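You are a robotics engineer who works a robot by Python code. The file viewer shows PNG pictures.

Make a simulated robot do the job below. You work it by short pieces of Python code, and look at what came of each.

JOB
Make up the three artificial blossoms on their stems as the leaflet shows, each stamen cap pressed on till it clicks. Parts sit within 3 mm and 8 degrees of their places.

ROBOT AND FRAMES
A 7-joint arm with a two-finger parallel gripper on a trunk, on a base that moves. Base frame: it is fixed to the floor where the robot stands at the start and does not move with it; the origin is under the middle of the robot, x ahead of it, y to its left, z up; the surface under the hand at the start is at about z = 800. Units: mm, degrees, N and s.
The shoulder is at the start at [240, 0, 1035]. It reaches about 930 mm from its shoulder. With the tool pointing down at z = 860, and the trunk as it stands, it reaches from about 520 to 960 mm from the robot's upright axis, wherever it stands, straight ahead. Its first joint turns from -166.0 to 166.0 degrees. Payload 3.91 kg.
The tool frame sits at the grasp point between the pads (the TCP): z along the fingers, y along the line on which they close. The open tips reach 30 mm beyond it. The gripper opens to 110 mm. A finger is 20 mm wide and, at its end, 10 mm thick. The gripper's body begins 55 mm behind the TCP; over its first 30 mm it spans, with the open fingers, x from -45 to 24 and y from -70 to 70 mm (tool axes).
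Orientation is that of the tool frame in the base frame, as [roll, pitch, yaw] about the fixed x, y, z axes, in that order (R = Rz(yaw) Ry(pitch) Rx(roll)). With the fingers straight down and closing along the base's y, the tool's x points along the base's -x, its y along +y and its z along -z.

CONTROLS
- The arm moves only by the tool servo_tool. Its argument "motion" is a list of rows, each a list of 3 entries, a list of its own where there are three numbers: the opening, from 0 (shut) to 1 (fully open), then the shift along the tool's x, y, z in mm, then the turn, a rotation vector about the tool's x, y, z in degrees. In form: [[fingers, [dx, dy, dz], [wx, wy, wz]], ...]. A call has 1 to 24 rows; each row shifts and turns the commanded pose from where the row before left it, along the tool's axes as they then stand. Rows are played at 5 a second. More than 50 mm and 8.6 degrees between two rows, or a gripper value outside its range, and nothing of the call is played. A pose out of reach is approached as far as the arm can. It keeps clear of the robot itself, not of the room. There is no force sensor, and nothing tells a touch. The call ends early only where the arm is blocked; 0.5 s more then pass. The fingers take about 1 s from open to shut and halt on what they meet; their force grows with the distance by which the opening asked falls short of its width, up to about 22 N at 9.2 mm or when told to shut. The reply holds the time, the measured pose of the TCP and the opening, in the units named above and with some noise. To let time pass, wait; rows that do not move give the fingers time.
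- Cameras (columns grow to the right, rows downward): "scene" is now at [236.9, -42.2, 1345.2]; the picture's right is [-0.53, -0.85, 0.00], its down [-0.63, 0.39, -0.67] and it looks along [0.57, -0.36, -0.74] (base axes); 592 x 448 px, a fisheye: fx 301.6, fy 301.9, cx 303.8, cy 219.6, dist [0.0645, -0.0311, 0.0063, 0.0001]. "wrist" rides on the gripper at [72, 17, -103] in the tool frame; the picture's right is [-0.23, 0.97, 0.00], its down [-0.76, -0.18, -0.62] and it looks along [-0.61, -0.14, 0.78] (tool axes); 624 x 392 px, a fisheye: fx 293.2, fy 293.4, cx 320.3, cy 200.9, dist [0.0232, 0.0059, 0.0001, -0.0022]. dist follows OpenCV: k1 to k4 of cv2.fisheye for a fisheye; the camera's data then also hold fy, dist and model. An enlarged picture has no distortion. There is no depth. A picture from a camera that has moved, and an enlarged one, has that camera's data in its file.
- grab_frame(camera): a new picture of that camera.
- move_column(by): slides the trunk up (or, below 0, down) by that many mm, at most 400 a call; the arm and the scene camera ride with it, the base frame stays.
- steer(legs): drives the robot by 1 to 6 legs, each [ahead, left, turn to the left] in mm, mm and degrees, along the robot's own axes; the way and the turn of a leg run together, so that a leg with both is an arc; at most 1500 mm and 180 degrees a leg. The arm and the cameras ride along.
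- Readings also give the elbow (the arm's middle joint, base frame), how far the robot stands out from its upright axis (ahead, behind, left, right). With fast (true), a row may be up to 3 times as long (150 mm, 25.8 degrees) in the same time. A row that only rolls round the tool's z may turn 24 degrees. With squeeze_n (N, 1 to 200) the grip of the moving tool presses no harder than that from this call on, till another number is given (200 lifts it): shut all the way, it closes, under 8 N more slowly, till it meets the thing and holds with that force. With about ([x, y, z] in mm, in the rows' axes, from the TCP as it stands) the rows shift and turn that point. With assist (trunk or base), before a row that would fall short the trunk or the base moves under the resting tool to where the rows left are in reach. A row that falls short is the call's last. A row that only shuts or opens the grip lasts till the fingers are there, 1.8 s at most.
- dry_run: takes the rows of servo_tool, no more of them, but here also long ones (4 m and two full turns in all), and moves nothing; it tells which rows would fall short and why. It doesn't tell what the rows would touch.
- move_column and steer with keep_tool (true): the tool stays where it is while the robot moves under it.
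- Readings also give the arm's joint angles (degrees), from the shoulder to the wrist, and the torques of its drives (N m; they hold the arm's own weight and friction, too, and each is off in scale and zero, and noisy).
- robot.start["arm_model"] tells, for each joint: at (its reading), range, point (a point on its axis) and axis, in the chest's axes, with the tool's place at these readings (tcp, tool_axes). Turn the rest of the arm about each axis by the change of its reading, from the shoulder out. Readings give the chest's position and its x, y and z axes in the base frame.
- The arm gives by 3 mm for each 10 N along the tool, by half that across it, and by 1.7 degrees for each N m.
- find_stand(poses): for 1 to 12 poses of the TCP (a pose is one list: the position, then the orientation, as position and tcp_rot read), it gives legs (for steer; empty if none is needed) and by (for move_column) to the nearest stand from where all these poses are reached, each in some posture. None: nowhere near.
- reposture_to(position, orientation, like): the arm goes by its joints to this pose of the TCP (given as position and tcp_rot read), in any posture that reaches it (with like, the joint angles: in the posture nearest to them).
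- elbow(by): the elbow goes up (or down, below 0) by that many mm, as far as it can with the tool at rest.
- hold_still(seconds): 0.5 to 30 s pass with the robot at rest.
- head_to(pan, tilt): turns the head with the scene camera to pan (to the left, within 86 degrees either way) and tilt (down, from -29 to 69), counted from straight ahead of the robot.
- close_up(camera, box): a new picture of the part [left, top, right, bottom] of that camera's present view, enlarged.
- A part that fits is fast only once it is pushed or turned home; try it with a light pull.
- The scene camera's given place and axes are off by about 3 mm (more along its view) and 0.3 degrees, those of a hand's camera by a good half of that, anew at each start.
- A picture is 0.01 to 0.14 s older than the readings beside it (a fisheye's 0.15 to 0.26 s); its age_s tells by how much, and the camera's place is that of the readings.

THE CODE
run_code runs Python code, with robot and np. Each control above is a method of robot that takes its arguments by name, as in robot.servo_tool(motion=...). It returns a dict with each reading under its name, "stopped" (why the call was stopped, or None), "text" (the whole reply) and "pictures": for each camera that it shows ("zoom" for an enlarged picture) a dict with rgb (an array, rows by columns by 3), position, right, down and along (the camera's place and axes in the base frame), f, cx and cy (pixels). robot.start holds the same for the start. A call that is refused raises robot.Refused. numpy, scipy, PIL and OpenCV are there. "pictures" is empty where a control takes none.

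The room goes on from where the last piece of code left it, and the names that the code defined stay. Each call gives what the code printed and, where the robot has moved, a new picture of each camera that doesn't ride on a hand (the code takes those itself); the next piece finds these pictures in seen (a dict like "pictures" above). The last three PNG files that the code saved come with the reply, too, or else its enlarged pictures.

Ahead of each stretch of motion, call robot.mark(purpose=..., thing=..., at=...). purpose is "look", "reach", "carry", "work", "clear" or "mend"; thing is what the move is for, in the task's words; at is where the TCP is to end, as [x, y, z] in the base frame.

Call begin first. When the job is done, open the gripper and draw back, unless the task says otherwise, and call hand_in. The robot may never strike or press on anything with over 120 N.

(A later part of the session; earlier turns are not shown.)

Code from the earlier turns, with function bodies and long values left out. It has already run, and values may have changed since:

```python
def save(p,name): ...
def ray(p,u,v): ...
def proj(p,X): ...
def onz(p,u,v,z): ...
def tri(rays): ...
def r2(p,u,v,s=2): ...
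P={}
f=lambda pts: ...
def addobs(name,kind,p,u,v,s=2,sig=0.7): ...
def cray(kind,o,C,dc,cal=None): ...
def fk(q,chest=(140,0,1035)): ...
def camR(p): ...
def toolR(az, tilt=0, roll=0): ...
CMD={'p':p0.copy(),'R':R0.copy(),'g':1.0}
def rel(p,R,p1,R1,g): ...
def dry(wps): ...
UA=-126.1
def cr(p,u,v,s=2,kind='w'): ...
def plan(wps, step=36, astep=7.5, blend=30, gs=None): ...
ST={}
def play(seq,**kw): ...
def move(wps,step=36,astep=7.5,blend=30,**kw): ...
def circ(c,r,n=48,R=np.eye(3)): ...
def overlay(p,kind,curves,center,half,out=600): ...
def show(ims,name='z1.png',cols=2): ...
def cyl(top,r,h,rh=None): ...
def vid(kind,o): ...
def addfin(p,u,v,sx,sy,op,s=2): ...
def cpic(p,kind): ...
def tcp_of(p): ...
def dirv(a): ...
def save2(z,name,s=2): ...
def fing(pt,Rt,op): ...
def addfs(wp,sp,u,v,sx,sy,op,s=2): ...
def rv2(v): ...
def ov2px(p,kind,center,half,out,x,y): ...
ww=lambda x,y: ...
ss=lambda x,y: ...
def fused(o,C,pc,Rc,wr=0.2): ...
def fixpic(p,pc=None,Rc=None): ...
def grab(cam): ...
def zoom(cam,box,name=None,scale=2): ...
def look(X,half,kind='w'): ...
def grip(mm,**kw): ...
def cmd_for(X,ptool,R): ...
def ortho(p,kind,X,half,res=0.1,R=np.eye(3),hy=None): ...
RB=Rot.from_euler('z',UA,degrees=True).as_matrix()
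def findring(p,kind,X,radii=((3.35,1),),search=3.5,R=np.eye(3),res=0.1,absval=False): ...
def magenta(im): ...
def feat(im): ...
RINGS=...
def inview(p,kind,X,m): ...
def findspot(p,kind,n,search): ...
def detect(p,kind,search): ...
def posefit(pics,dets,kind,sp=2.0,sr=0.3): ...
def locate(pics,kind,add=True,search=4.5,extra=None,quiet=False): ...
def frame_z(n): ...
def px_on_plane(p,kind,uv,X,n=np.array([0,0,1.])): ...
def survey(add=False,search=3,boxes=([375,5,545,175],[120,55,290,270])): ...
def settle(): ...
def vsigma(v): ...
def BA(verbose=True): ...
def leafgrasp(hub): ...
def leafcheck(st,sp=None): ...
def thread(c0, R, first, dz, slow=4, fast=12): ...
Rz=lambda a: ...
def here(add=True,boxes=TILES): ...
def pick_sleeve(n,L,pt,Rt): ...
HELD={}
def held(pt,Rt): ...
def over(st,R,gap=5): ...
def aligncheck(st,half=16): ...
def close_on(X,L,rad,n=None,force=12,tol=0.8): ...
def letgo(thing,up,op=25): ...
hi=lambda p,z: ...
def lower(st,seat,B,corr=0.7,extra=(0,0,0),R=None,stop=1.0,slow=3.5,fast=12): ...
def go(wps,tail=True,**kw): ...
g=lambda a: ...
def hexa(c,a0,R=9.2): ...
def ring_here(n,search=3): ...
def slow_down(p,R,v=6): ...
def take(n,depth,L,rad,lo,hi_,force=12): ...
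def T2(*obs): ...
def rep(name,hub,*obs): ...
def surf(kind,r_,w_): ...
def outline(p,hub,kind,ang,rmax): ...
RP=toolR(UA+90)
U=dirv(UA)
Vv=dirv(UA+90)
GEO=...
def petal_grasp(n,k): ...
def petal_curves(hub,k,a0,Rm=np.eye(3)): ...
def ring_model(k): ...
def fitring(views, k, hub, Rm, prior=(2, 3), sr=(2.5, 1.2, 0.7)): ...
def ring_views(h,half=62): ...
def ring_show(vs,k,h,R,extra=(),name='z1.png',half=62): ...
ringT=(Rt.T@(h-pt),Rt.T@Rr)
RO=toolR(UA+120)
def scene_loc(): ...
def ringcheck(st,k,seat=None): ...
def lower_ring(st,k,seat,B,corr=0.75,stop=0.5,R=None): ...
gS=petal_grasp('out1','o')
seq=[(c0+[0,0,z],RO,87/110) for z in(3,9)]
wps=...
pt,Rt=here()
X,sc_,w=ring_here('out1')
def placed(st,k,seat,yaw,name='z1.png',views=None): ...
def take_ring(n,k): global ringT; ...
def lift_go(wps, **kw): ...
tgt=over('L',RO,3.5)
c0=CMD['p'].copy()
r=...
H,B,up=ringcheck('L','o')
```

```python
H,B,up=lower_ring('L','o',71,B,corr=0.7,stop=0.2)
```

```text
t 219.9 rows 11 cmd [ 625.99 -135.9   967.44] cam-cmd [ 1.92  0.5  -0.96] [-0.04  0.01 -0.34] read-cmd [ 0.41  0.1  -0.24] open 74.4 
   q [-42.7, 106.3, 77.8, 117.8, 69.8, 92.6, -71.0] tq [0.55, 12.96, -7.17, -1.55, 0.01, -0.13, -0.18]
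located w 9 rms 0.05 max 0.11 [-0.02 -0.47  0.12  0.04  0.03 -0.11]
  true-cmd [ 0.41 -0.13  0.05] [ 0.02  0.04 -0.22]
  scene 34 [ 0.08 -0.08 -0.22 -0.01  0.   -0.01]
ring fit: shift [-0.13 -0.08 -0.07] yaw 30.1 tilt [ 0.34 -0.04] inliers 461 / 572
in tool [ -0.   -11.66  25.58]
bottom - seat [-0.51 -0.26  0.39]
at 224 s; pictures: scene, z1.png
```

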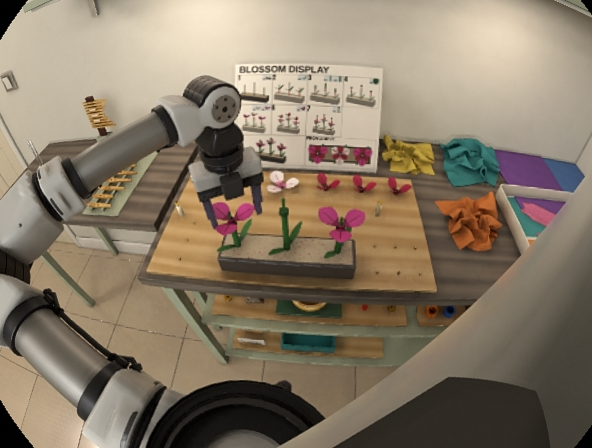

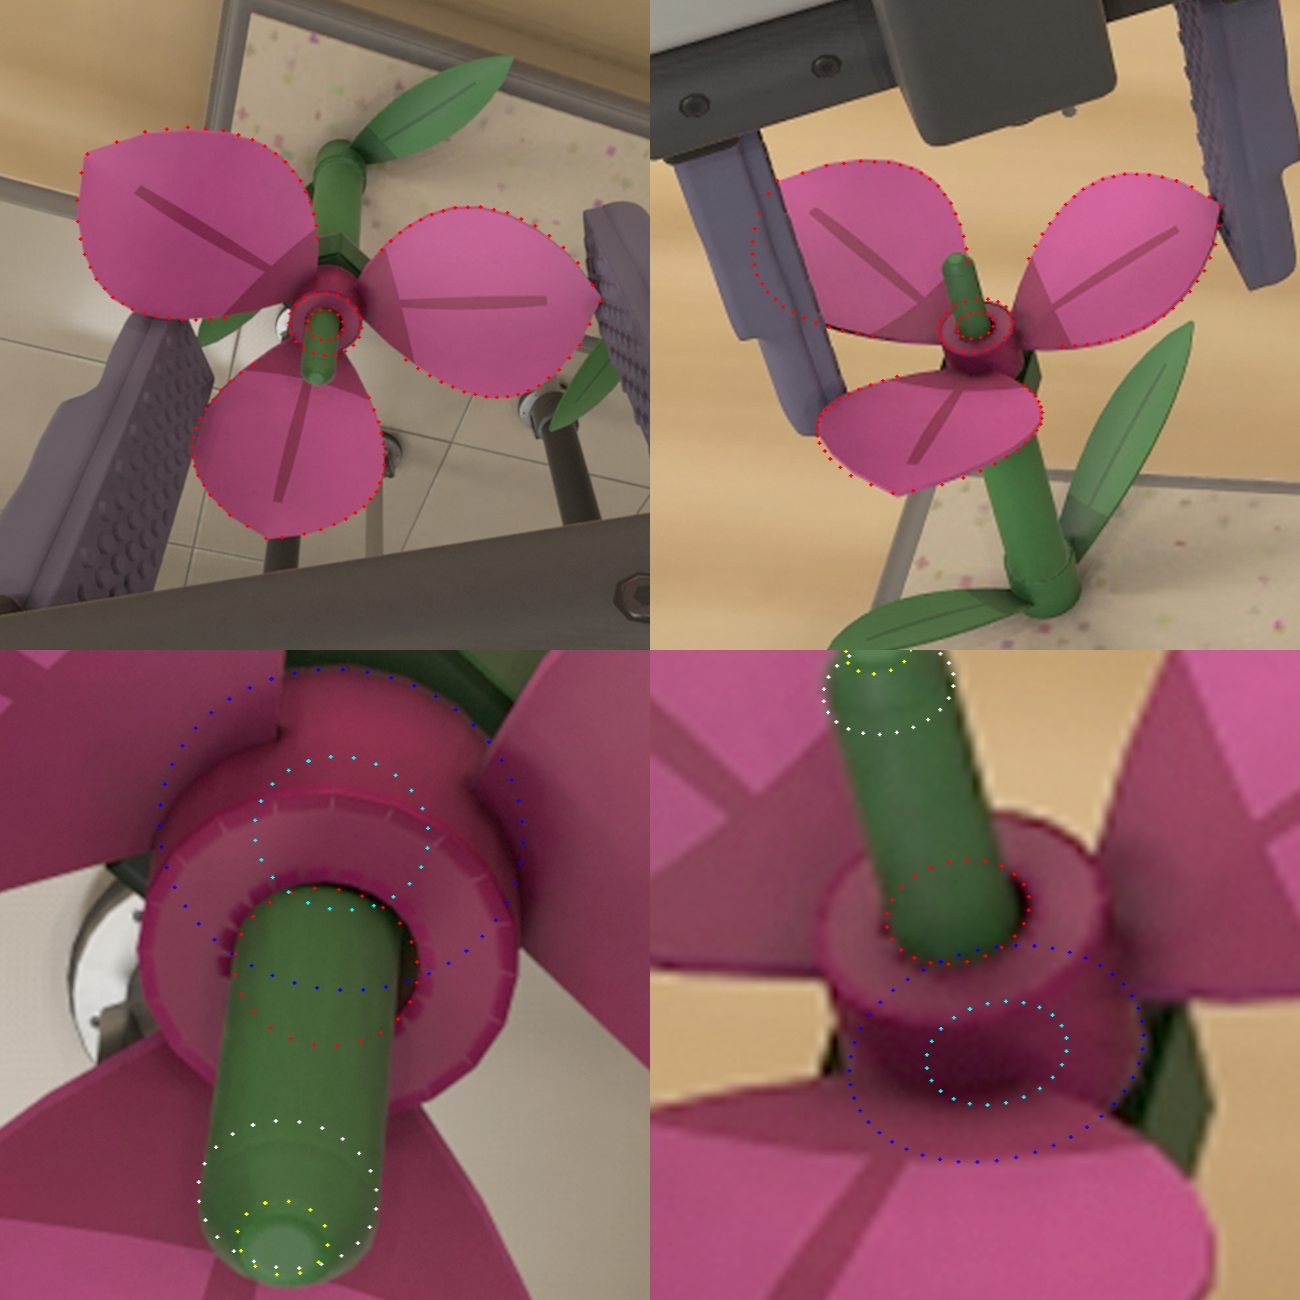

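```python
letgo('pink outer petal ring on the left stem',45,87)
gS=petal_grasp('outW','o'); c0=CMD['p'].copy()
robot.mark(purpose='reach',thing='white outer petal ring',at=gS.tolist())
r=go([(hi(c0,1016),RO,87),(hi(c0+80*Vv+10*U,1008),toolR(UA+112),87),(hi(gS,950),RP,87),(gS+[0,0,62],RP,87),(gS+[0,0,24],RP,87)],step=30,blend=25)
ST['V']=np.zeros(6); pt,Rt=here()
X,sc_,w=ring_here('outW'); e=Rt.T@(X-pt); print(sc_,X-P['outW'],'in tool',e); assert sc_>0.6 and abs(e[0])<2.5 and abs(e[1]+11.65)<2.5
scene_loc(); im0=placed('L','o',71,30)
vs,h,Rr=take_ring('outW','o')
M_,_=ring_model('o'); show([im0,overlay(vs[0][0],'w',[h+M_[::2]@Rr.T],h,62,800)],'z2.png')
tgt=over('M',RO,3.5); c0=CMD['p'].copy()
robot.mark(purpose='carry',thing='white outer petal ring to the middle stem',at=(tgt-[0,0,31]).tolist())
r=lift_go([(c0+[0,0,85],RP,None),(hi(c0*0.45+tgt*0.55,tgt[2]+18),toolR(UA+110),None),(tgt+[0,0,22],RO,None),(tgt,RO,None)],step=29,blend=30)
H,B,up=ringcheck('M','o')
```

```text
t 224.7 rows 1 cmd [ 625.99 -135.9   967.44] cam-cmd [-0.37 -0.35 -1.52] [-0.13 -0.01 -0.26] read-cmd [ 0.61 -1.1  -1.74] open 86.6 
   q [-42.7, 106.3, 77.9, 117.9, 69.9, 92.5, -71.0] tq [0.53, 12.83, -8.16, -2.57, 0.03, -0.08, -0.15]
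t 228.4 rows 17 cmd [ 781.66 -320.94  870.3 ] cam-cmd [ 1.82 -0.82 -0.82] [-0.12 -0.11 -0.14] read-cmd [ 1.04  0.54 -1.3 ] open 86.6 
   q [-4.2, 96.6, 93.1, 69.6, 82.7, 89.2, -28.9] tq [0.71, 20.42, -8.27, -0.77, 0.08, -0.09, -0.13]
located w 4 rms 0.35 max 0.68 [ 0.23 -0.71 -0.09  0.07 -0.1  -0.09]
  true-cmd [ 0.93 -0.7  -0.17] [ 0.02 -0.14 -0.14]
0.9940445705949231 [-0.2  0.1  0. ] in tool [ -1.5  -11.54  50.35]
  scene 34 [ 0.03 -0.05 -0.14 -0.    0.01 -0.  ]
ring fit: shift [ 2.93 -0.77 -2.87] yaw 30.9 tilt [-0.19  0.31] inliers 248 / 286
t 230.4 rows 6 cmd [ 781.19 -320.59  846.3 ] cam-cmd [-1.26  1.36 -1.83] [ 0.04 -0.06 -0.18] read-cmd [-0.99  1.69 -0.9 ] open 86.6 
   q [-4.7, 94.9, 94.4, 70.8, 83.9, 87.3, -29.5] tq [0.09, 20.62, -8.12, -0.37, 0.08, -0.12, -0.19]
located w 3 rms 0.04 max 0.05 [-0.59  0.62 -0.64  0.    0.03 -0.1 ]
  true-cmd [-0.71  1.01 -0.88] [ 0.01  0.   -0.15]
0.9924003916293737 in tool [  1.65 -11.19  25.62]
t 236.2 rows 2 cmd [ 782.09 -321.73  846.3 ] cam-cmd [-0.93 -0.04  0.39] [-0.03 -0.08 -0.27] read-cmd [-0.99  0.43 -0.7 ] open 74.5 
   q [-4.5, 94.9, 94.4, 70.4, 83.9, 87.4, -29.4] tq [0.26, 20.95, -8.18, -0.42, 0.02, -0.04, -0.14]
located w 3 rms 0.04 max 0.05 [-0.54  0.89 -0.29  0.04  0.02 -0.05]
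  true-cmd [-0.63  0.99 -0.09] [ 0.03 -0.01 -0.14]
ring fit: shift [-0.11 -0.12  0.92] yaw 0.3 tilt [-0.57  0.18] inliers 428 / 572
in tool [  0.16 -11.37  25.5 ]
rows 20
t 242.7 rows 20 cmd [ 566.78 -217.76 1038.91] cam-cmd [ 0.21  0.77 -0.74] [-0.11  0.27 -0.2 ] read-cmd [ 0.52  1.06 -2.01] open 74.4 
   q [-31.1, 113.4, 70.8, 115.5, 60.3, 95.7, -83.7] tq [0.07, 12.04, -7.6, -3.15, -0.01, -0.07, -0.19]
located w 30 rms 0.13 max 0.36 [-0.11  0.59 -1.74  0.01  0.17 -0.03]
  true-cmd [-0.3   0.84 -1.61] [-0.02  0.27 -0.11]
  scene 34 [ 0.04 -0.04 -0.18 -0.01  0.01  0.  ]
ring fit: shift [0.45 0.1  0.66] yaw 30.3 tilt [0.2  0.31] inliers 421 / 572
in tool [  0.6  -11.52  24.83]
bottom - tip [0.02 0.87 2.54]
at 247 s; pictures: scene, z2.png, z1.png
```

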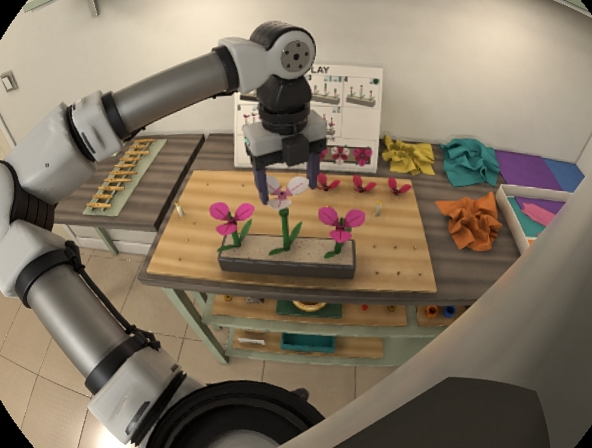

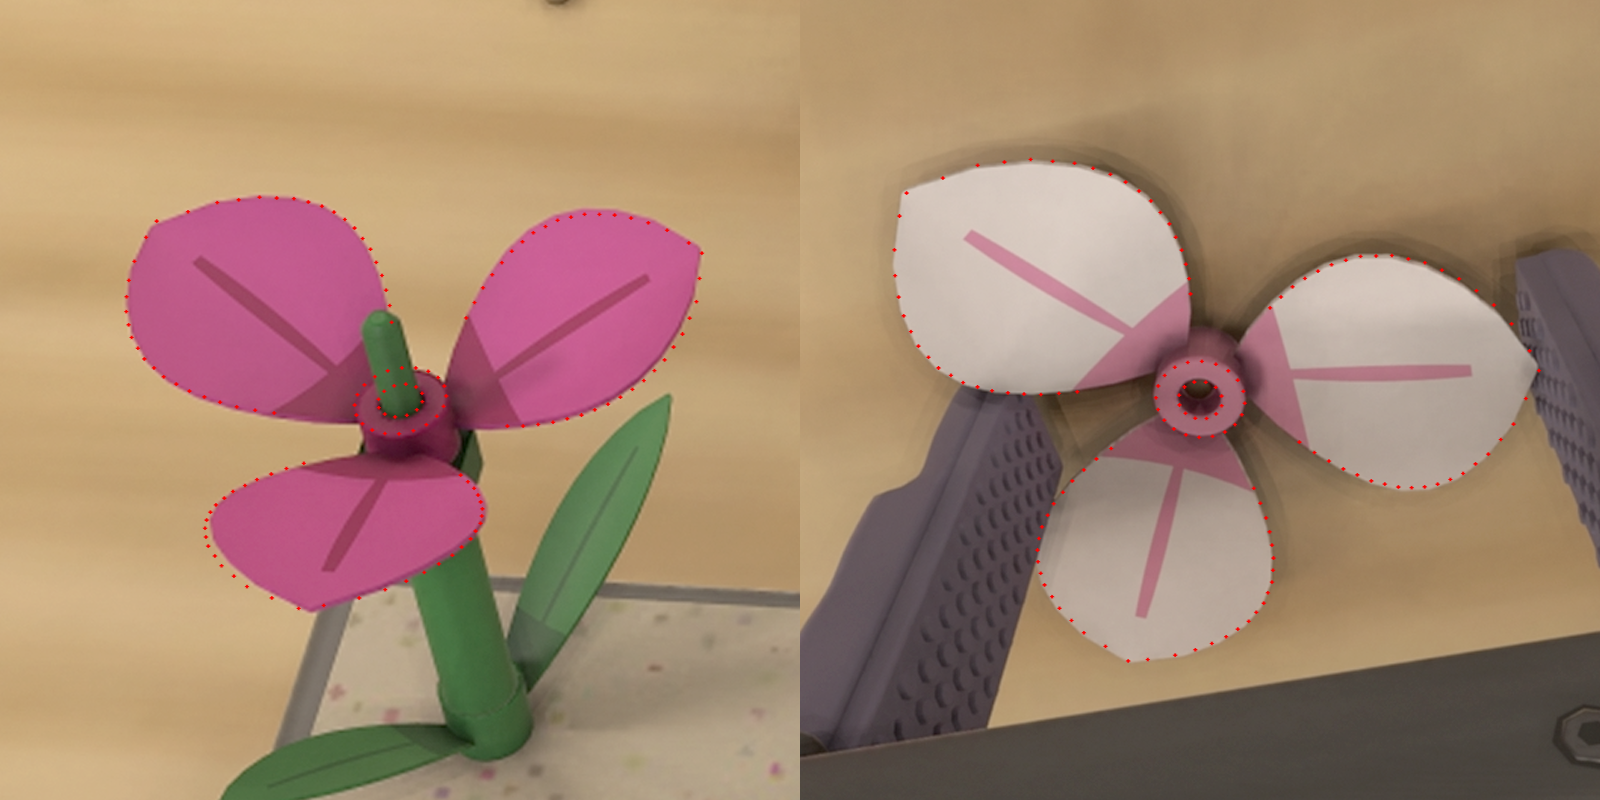

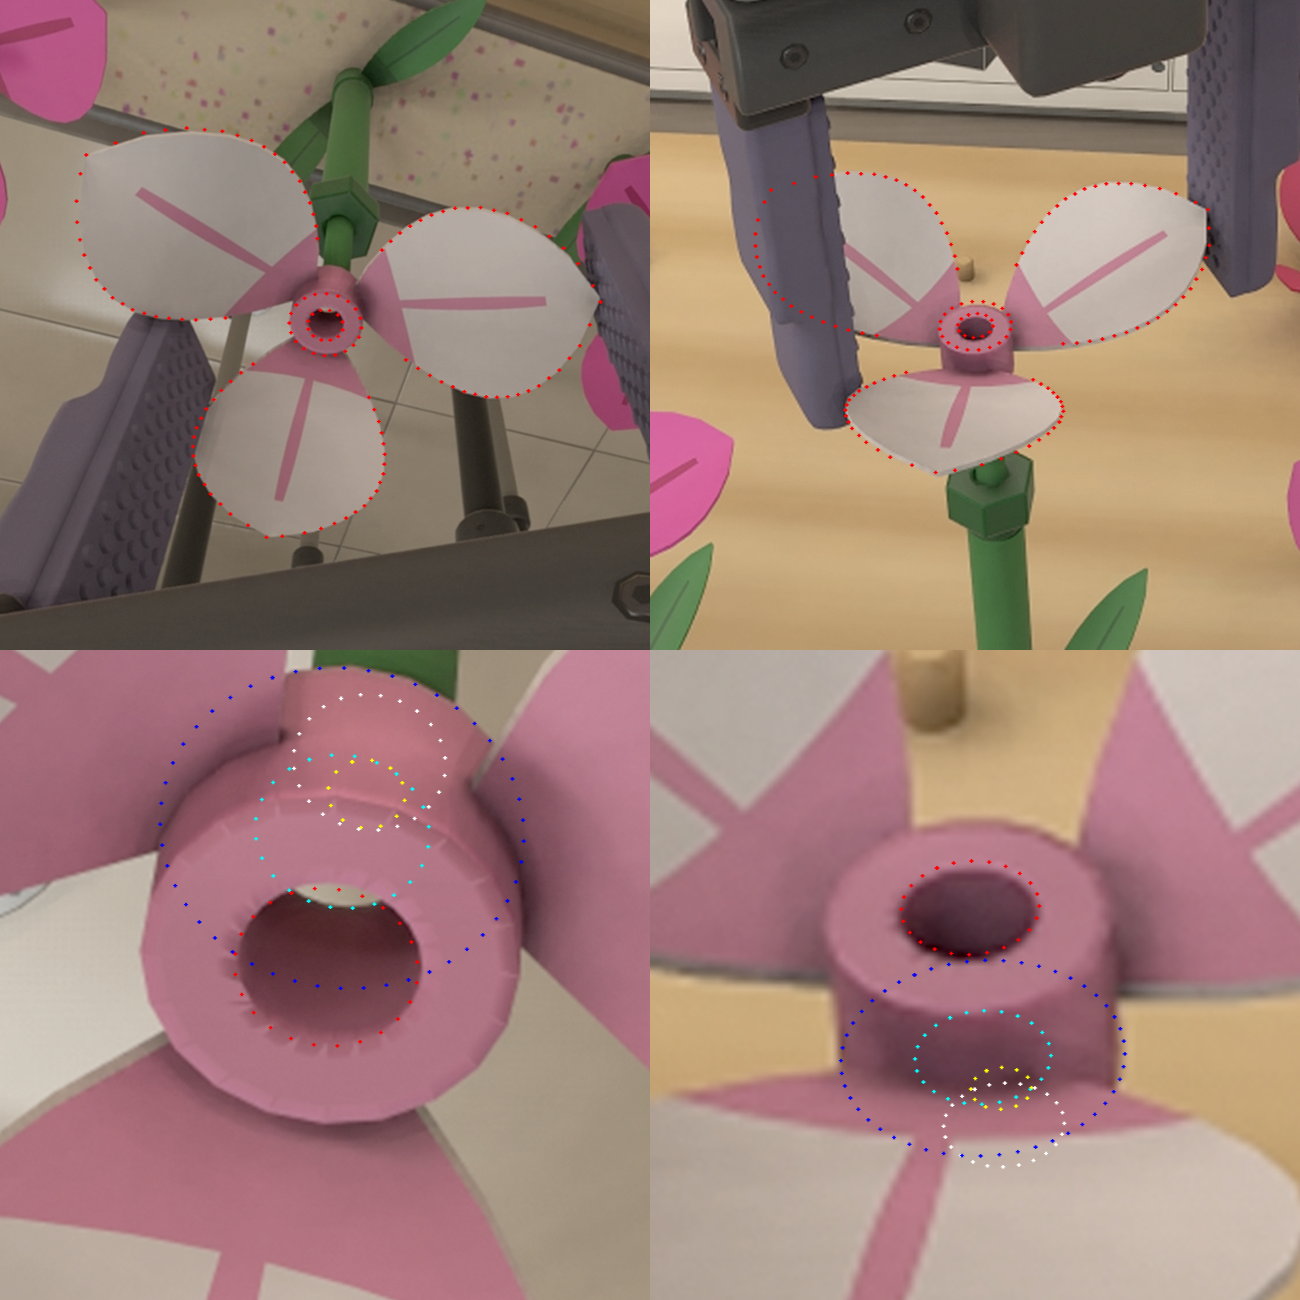

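```python
H,B,up=lower_ring('M','o',111,B,corr=0.7,stop=0.2)
```

```text
t 251.6 rows 11 cmd [ 566.77 -218.36 1008.18] cam-cmd [-0.1   0.25 -0.36] [-0.07  0.13 -0.28] read-cmd [-0.67 -0.24 -0.48] open 74.4 
   q [-31.2, 111.8, 73.8, 118.1, 63.1, 92.8, -84.6] tq [0.4, 11.8, -7.63, -2.63, -0.14, 0.17, -0.15]
located w 26 rms 0.11 max 0.32 [-0.35  0.53 -0.82 -0.04  0.14 -0.06]
  true-cmd [-0.52  0.61 -0.66] [-0.06  0.2  -0.15]
  scene 34 [ 0.04 -0.06 -0.16 -0.    0.   -0.01]
ring fit: shift [0.39 0.19 0.6 ] yaw 30.3 tilt [0.1  0.39] inliers 436 / 572
in tool [  0.52 -11.61  24.9 ]
bottom - seat [-0.22  0.09  1.07]
at 256 s; pictures: scene, z1.png
```

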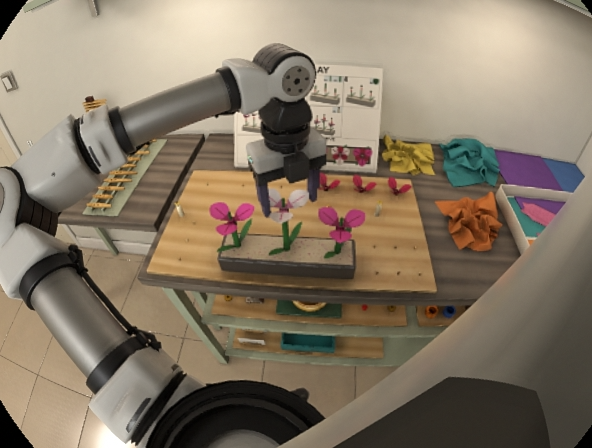

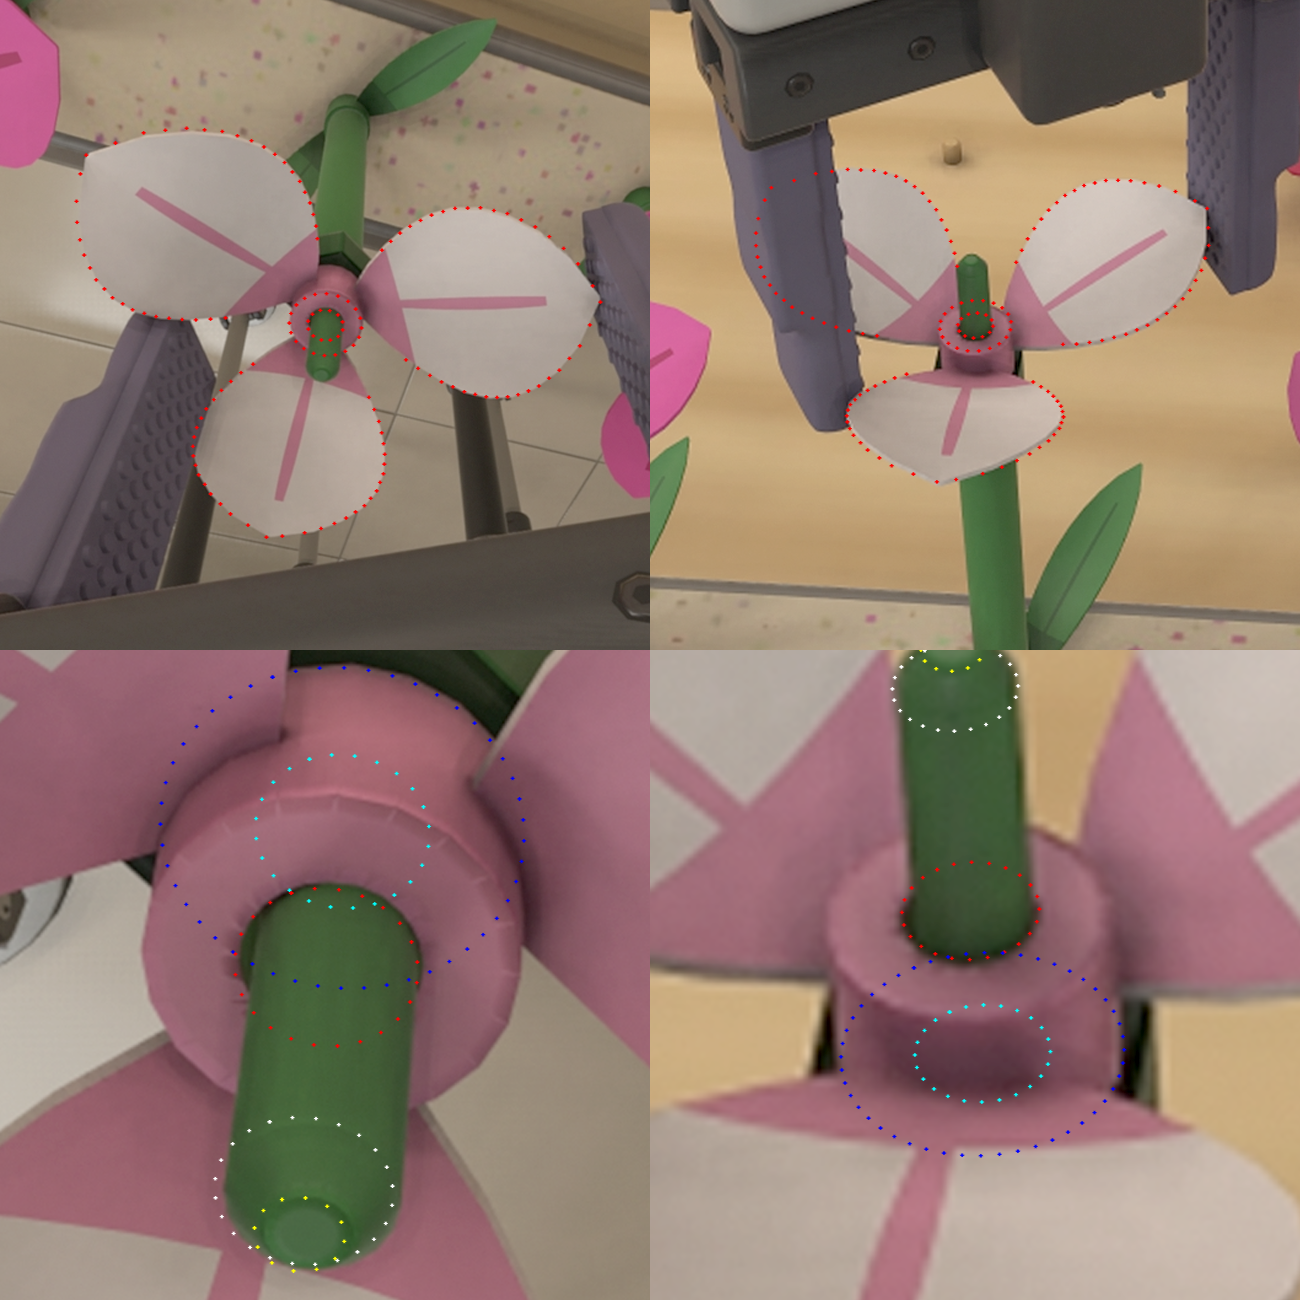

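```python
letgo('white outer petal ring on the middle stem',45,87)
gS=petal_grasp('in1','i'); c0=CMD['p'].copy()
robot.mark(purpose='reach',thing='red inner petal ring',at=gS.tolist())
r=go([(hi(c0,1056),RO,87),(hi(c0+85*Vv+20*U,1046),toolR(UA+112),80),(hi(gS,965),RP,70),(gS+[0,0,66],RP,70),(gS+[0,0,26],RP,70)],step=30,blend=25)
ST['V']=np.zeros(6); pt,Rt=here()
X,sc_,w=ring_here('in1'); e=Rt.T@(X-pt); print(sc_,X-P['in1'],'in tool',e); assert sc_>0.6 and abs(e[0])<2.5 and abs(e[1]+8.1)<2.5
scene_loc(); im0=placed('M','o',111,30)
vs0=ring_views(X,48); h0,_=fitring(vs0,'i',X,RB); print('model offset',h0-X)
vs,h,Rr=take_ring('in1','i')
M_,_=ring_model('i'); show([im0,overlay(vs[0][0],'w',[h+M_[::2]@Rr.T]+fing(ST['pt'],ST['Rt'],ST['r']['opening']),h,48,800)],'z2.png')
```

```text
t 256.5 rows 1 cmd [ 566.77 -218.36 1008.18] cam-cmd [-0.07  0.23 -0.31] [-0.07  0.17 -0.26] read-cmd [-0.67 -0.24 -0.48] open 87.7 
   q [-31.2, 111.8, 73.8, 118.1, 63.1, 92.8, -84.6] tq [0.6, 12.41, -7.62, -2.98, 0.06, -0.01, -0.15]
t 260.4 rows 18 cmd [ 712.98 -414.76  877.95] cam-cmd [-2.14  0.26  0.84] [ 0.05  0.06 -0.31] read-cmd [-1.48 -0.04  0.25] open 69.8 
   q [6.2, 98.4, 94.3, 70.3, 80.6, 88.8, -39.8] tq [0.22, 20.61, -7.97, -0.65, 0.08, -0.13, -0.16]
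located w 4 rms 0.2 max 0.35 [-2.3  -1.74  0.7   0.57 -0.16 -0.03]
  true-cmd [-2.32 -0.61  1.38] [ 0.59 -0.14 -0.14]
0.9075691425155361 [-0.3  0.2  0. ] in tool [ 1.37 -9.36 59.47]
  scene 33 [ 0.05 -0.06 -0.13 -0.    0.01  0.  ]
ring fit: shift [ 2.17 -0.84 -1.57] yaw 32.3 tilt [-0.35  0.29] inliers 220 / 286
ring fit: shift [ 0.1  -0.12  1.12] yaw 0.1 tilt [-0.05 -0.16] inliers 316 / 416
model offset [ 0.1  -0.12  1.12]
t 262.4 rows 6 cmd [ 714.14 -414.46  851.95] cam-cmd [-0.32  0.54 -1.1 ] [ 0.06  0.   -0.29] read-cmd [-1.04  1.26 -1.45] open 69.8 
   q [6.2, 96.4, 95.7, 70.2, 82.0, 86.8, -39.5] tq [0.89, 20.67, -8.02, -0.92, 0.08, -0.08, -0.13]
located w 4 rms 0.18 max 0.29 [-0.44 -0.68  0.94  0.43 -0.2  -0.09]
  true-cmd [-0.01  0.29  1.1 ] [ 0.45 -0.2  -0.19]
0.8837221328356452 in tool [-0.84 -6.57 33.16]
t 264.8 rows 2 cmd [ 712.79 -415.08  851.94] cam-cmd [-0.33 -0.13 -0.46] [ 0.12 -0.04 -0.26] read-cmd [ 0.11  1.18 -0.54] open 57.6 
   q [6.2, 96.5, 95.7, 70.4, 82.0, 86.8, -39.8] tq [0.48, 20.8, -7.94, -0.65, 0.03, -0.02, -0.14]
located w 4 rms 0.23 max 0.42 [-0.5  -0.72  0.91  0.38 -0.18 -0.17]
  true-cmd [-0.01  0.07  1.11] [ 0.42 -0.2  -0.26]
ring fit: shift [0.08 0.18 0.53] yaw 0.6 tilt [ 0.39 -0.09] inliers 310 / 416
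in tool [-0.32 -8.25 32.64]
at 265 s; pictures: scene, z2.png
```

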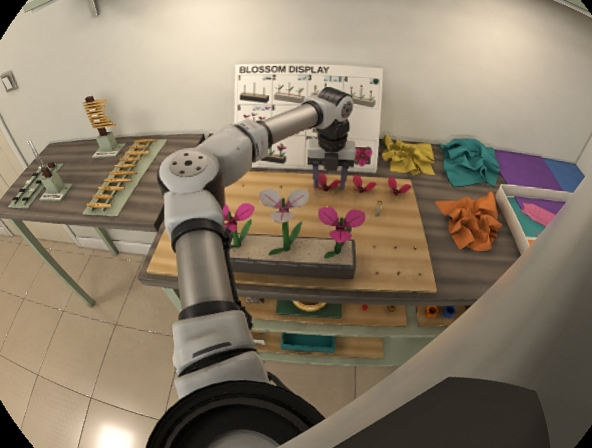

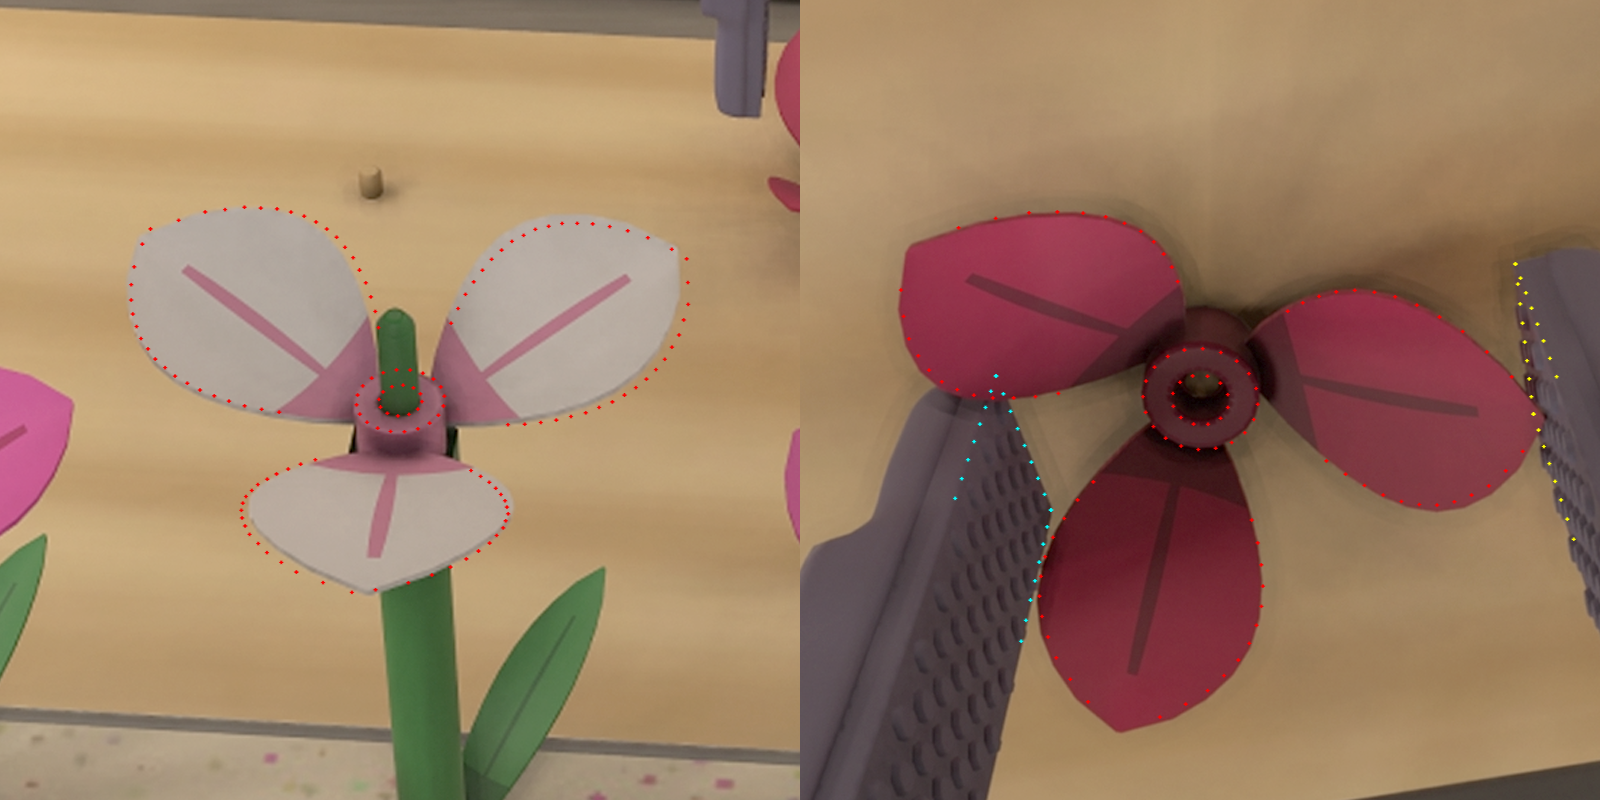

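```python
RI=toolR(UA+60)
tgt=over('L',RI,3.5); c0=CMD['p'].copy()
robot.mark(purpose='carry',thing='red inner petal ring to the left stem',at=(tgt-[0,0,21]).tolist())
r=lift_go([(c0+[0,0,75],RP,None),(hi(tgt+110*Vv+15*U,tgt[2]+34),toolR(UA+68),None),(tgt+[0,0,36],RI,None),(tgt,RI,None)],step=32,blend=28)
H,B,up=ringcheck('L','i')
```

```text
rows 21
t 269.6 rows 21 cmd [ 620.72 -128.18 1005.75] cam-cmd [-0.33  0.36 -1.2 ] [ 0.07 -0.1  -0.14] read-cmd [-1.42  0.78 -1.75] open 57.6 
   q [-43.5, 106.0, 71.9, 116.9, 67.4, 98.2, -11.4] tq [0.03, 12.67, -7.87, -2.3, 0.07, -0.11, -0.1]
located w 8 rms 0.0 max 0.01 [-0.51  0.62 -1.01  0.07  0.02 -0.06]
  true-cmd [-0.49  0.79 -1.07] [ 0.09 -0.01 -0.11]
  scene 34 [ 0.09 -0.07 -0.23 -0.01  0.01  0.  ]
ring fit: shift [-0.05 -0.71  1.29] yaw 90.2 tilt [ 0.94 -0.02] inliers 268 / 416
in tool [ 0.31 -7.93 31.35]
bottom - tip [-0.69  0.12  3.72]
at 270 s; pictures: scene, z1.png
```

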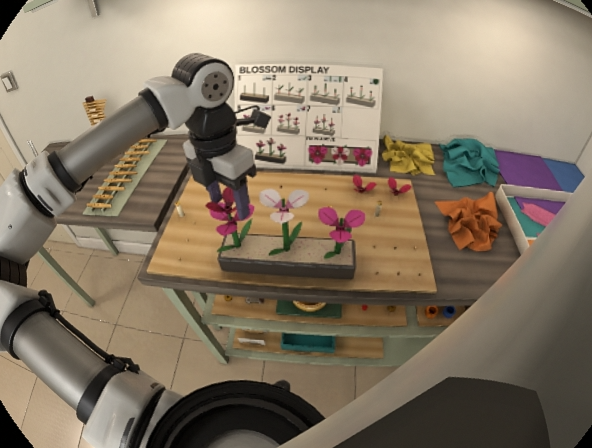

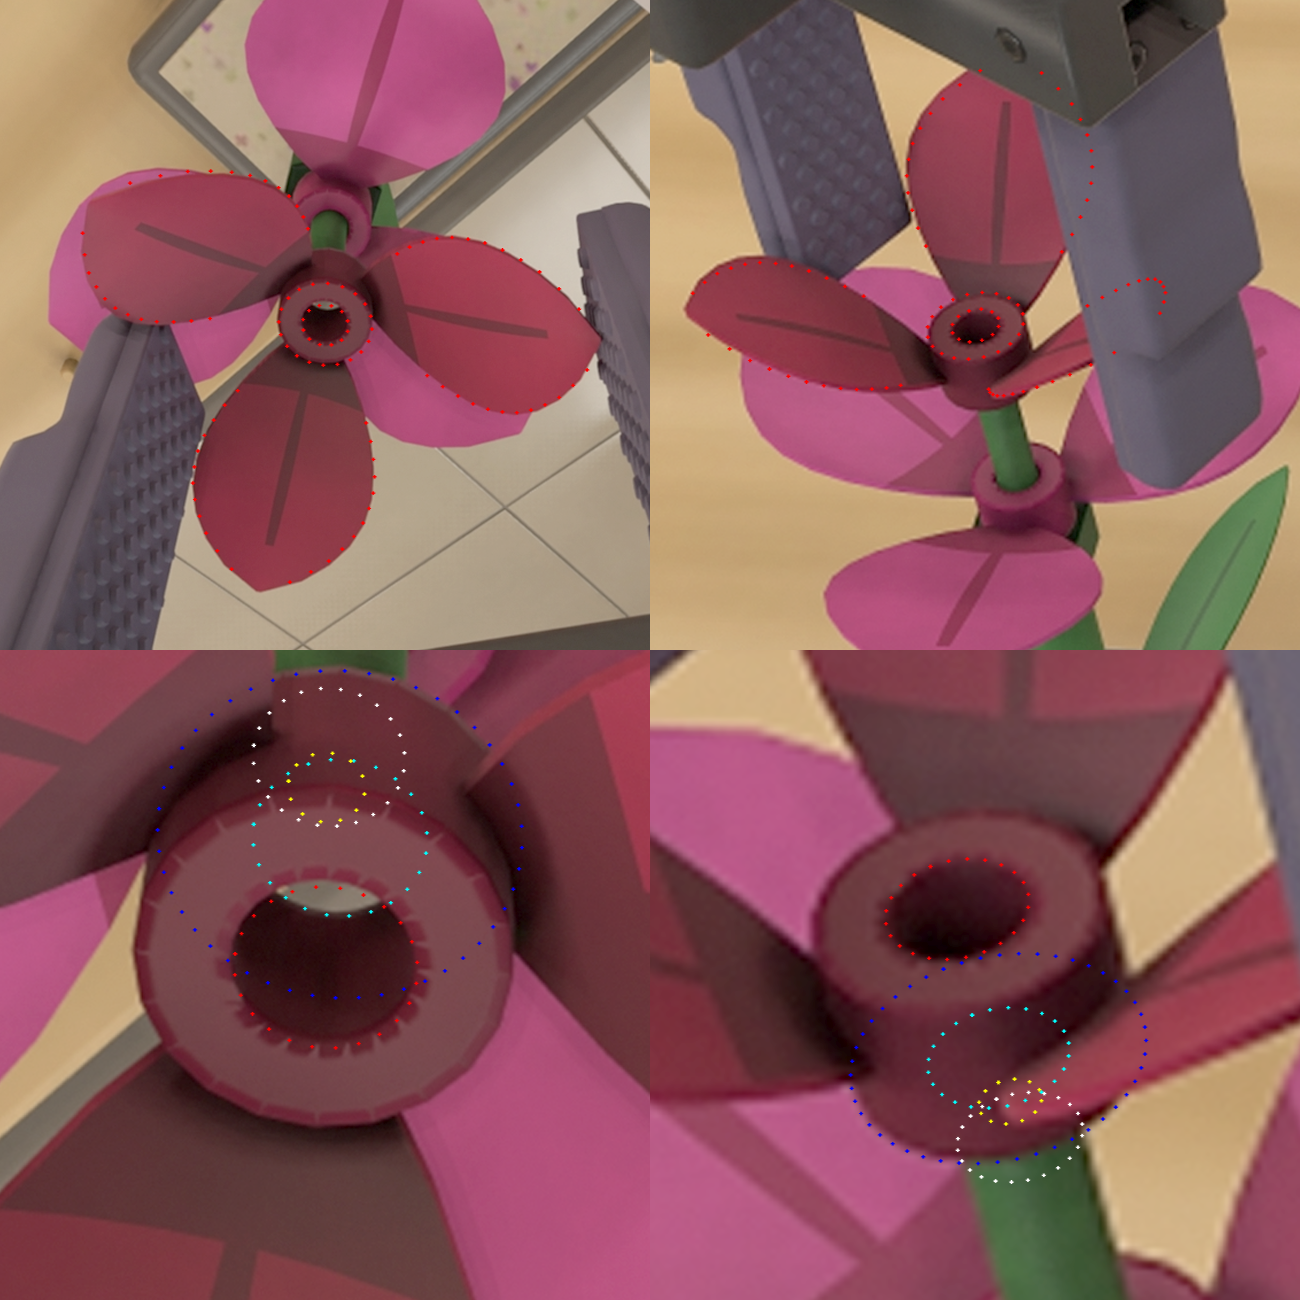

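```python
H,B,up=lower_ring('L','i',81,B,corr=0.6,stop=0.4)
```

```text
t 272.2 rows 9 cmd [ 621.13 -128.25  984.34] cam-cmd [-0.19  0.34 -1.03] [ 0.03 -0.06 -0.07] read-cmd [ 0.17  1.25 -0.04] open 57.6 
   q [-43.6, 104.7, 74.1, 118.3, 69.5, 96.5, -11.7] tq [0.57, 12.73, -7.94, -1.99, 0.05, -0.07, -0.18]
located w 10 rms 0.04 max 0.09 [-0.19  0.42 -0.09  0.01  0.01 -0.08]
  true-cmd [-0.11  0.46 -0.21] [ 0.01 -0.   -0.1 ]
  scene 34 [-0.02 -0.03 -0.09 -0.01  0.   -0.  ]
ring fit: shift [ 0.06 -0.81  1.69] yaw 90.1 tilt [0.03 0.26] inliers 290 / 416
in tool [ 0.45 -7.99 30.94]
bottom - seat [ 0.37 -0.47  1.66]
at 273 s; pictures: scene, z1.png
```

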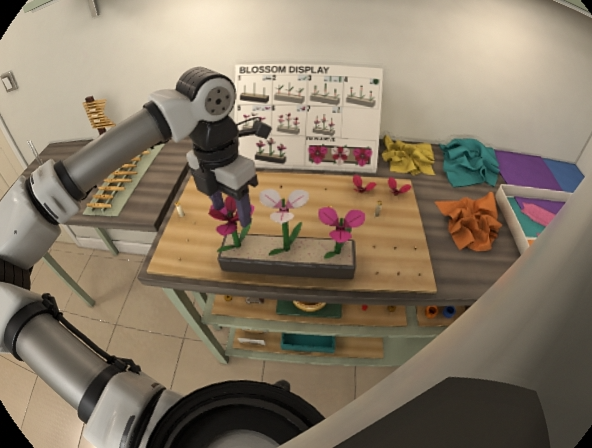

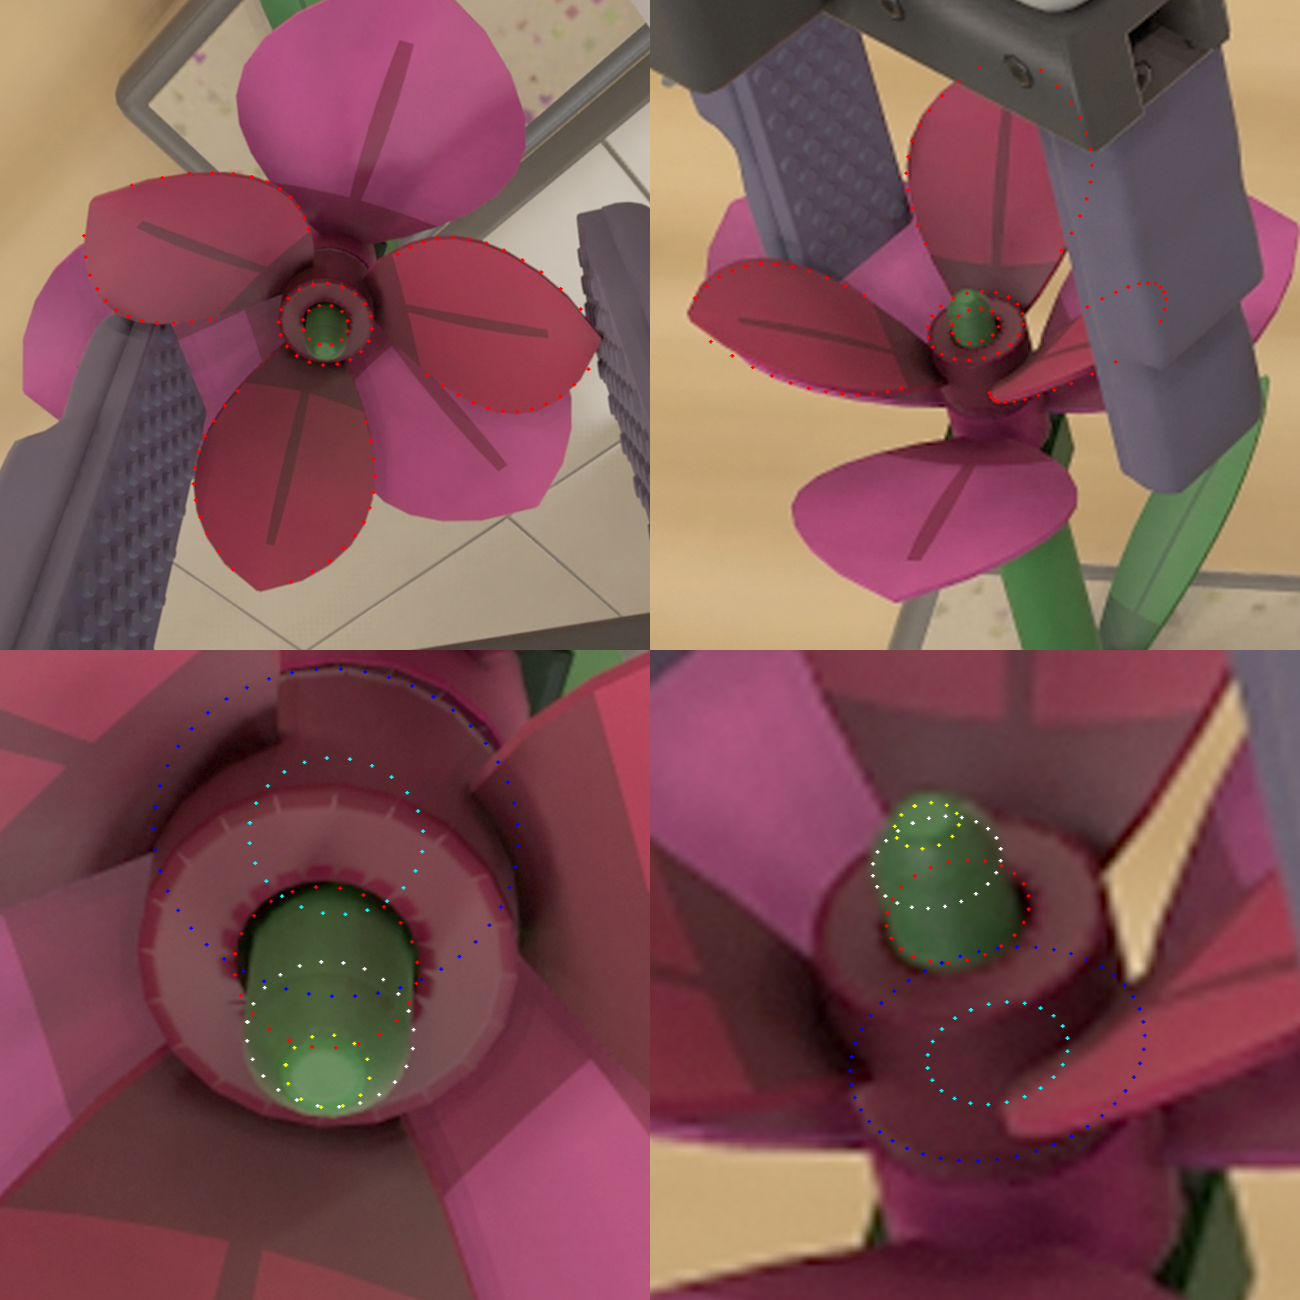

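```python
play([(CMD['p']+[-0.1,0.1,-0.9],RI,0.0)])
letgo('red inner petal ring on the left stem',45,69)
gS=petal_grasp('in2','i'); c0=CMD['p'].copy()
robot.mark(purpose='reach',thing='second red inner petal ring',at=gS.tolist())
r=go([(hi(c0,1042),RI,69),(hi(c0+100*Vv+20*U,1034),toolR(UA+68),69),(hi(gS,965),RP,69),(gS+[0,0,66],RP,69),(gS+[0,0,26],RP,69)],step=32,blend=25)
ST['V']=np.zeros(6); pt,Rt=here()
X,sc_,w=ring_here('in2'); e=Rt.T@(X-pt); print(sc_,X-P['in2'],'in tool',e); assert sc_>0.6 and abs(e[0])<2.5 and abs(e[1]+8.1)<2.5
scene_loc(); im0=placed('L','i',81,90); _=placed('L','o',71,30)
vs,h,Rr=take_ring('in2','i')
M_,_=ring_model('i'); show([im0,overlay(vs[0][0],'w',[h+M_[::2]@Rr.T],h,48,800)],'z2.png')
tgt=over('M',RI,3.5); c0=CMD['p'].copy()
robot.mark(purpose='carry',thing='red inner petal ring to the middle stem',at=(tgt-[0,0,21]).tolist())
r=lift_go([(c0+[0,0,90],RP,None),(hi(c0*0.42+tgt*0.58,tgt[2]+20),toolR(UA+68),None),(tgt+[0,0,24],RI,None),(tgt,RI,None)],step=30,blend=30)
H,B,up=ringcheck('M','i')
```

```text
t 273.2 rows 1 cmd [ 621.03 -128.15  983.44] cam-cmd [0.63 0.57 0.16] [ 0.02 -0.08 -0.23] read-cmd [-0.13  0.45  1.46] open 57.3 
   q [-43.7, 104.5, 74.1, 118.3, 69.6, 96.5, -11.6] tq [1.16, 12.74, -7.74, -2.22, 0.15, -0.11, -0.2]
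t 274.0 rows 1 cmd [ 621.03 -128.15  983.44] cam-cmd [ 0.74  0.48 -0.03] [ 0.03 -0.08 -0.23] read-cmd [-0.13  0.35  1.16] open 69.3 
   q [-43.6, 104.5, 74.2, 118.3, 69.6, 96.5, -11.7] tq [0.46, 13.22, -7.94, -2.15, 0.04, -0.02, -0.18]
t 278.6 rows 21 cmd [ 657.2  -491.98  877.94] cam-cmd [-0.72 -0.31 -1.6 ] [-0.17  0.02 -0.08] read-cmd [-0.    0.28 -1.14] open 69.3 
   q [17.5, 100.4, 98.6, 64.9, 76.9, 86.5, -45.1] tq [0.34, 21.44, -7.93, -1.13, 0.06, -0.08, -0.2]
located w 3 rms 0.09 max 0.12 [-0.44  0.55  0.05 -0.01  0.06 -0.16]
  true-cmd [-0.5   0.58 -0.11] [-0.07  0.07 -0.19]
0.9559499661203571 [-0.2  0.1  0. ] in tool [ 0.52 -7.98 57.88]
  scene 24 [-0.01 -0.04 -0.04 -0.    0.   -0.  ]
ring fit: shift [ 1.16 -0.25  0.12] yaw 87.5 tilt [-3.31 -1.14] inliers 79 / 208
ring fit: shift [ 2.06 -0.01 -0.05] yaw 28.8 tilt [ 4.13 -2.51] inliers 78 / 286
t 280.7 rows 6 cmd [ 657.45 -492.27  851.94] cam-cmd [ 0.52 -0.25  0.61] [-0.1  -0.05 -0.14] read-cmd [-1.55  1.07  0.46] open 69.3 
   q [17.6, 98.5, 99.8, 65.3, 78.1, 84.6, -45.4] tq [0.27, 21.31, -7.65, -1.52, 0.16, -0.15, -0.21]
located w 3 rms 0.08 max 0.1 [-0.9   0.55  0.45 -0.01  0.09 -0.11]
  true-cmd [-0.75  0.6   0.7 ] [-0.05  0.08 -0.16]
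0.8966801589987057 in tool [ 0.36 -8.16 32.69]
t 282.9 rows 1 cmd [ 657.45 -492.27  851.94] cam-cmd [ 0.62 -0.15  0.71] [-0.1  -0.05 -0.13] read-cmd [-1.45  1.17  0.56] open 57.5 
   q [17.5, 98.5, 99.8, 65.3, 78.1, 84.6, -45.4] tq [0.5, 21.35, -7.72, -1.24, 0.0, -0.03, -0.13]
located w 3 rms 0.05 max 0.06 [-0.75  0.44  0.6  -0.06  0.13 -0.24]
  true-cmd [-0.54  0.5   0.85] [-0.1   0.11 -0.29]
ring fit: shift [-0.04  0.16  0.53] yaw 0.5 tilt [0.47 0.1 ] inliers 325 / 416
in tool [-0.01 -8.24 32.3 ]
rows 21
t 287.8 rows 21 cmd [ 560.63 -210.21 1045.71] cam-cmd [-0.73  0.67  0.56] [ 0.11 -0.21 -0.15] read-cmd [-1.03  0.11 -1.21] open 57.5 
   q [-31.0, 110.7, 67.4, 116.3, 61.2, 99.5, -25.7] tq [0.26, 12.26, -7.47, -2.8, 0.08, -0.12, -0.22]
located w 14 rms 0.15 max 0.35 [-0.03  0.31 -0.73  0.03 -0.06 -0.02]
  true-cmd [ 0.01  0.46 -0.55] [ 0.07 -0.14 -0.07]
  scene 34 [-0.01 -0.02 -0.09 -0.01  0.   -0.  ]
ring fit: shift [-0.03 -0.64  1.17] yaw 90.3 tilt [0.25 0.11] inliers 307 / 416
in tool [ 0.56 -7.96 31.13]
bottom - tip [ 0.02 -0.17  4.14]
at 288 s; pictures: scene, z2.png, z1.png
```

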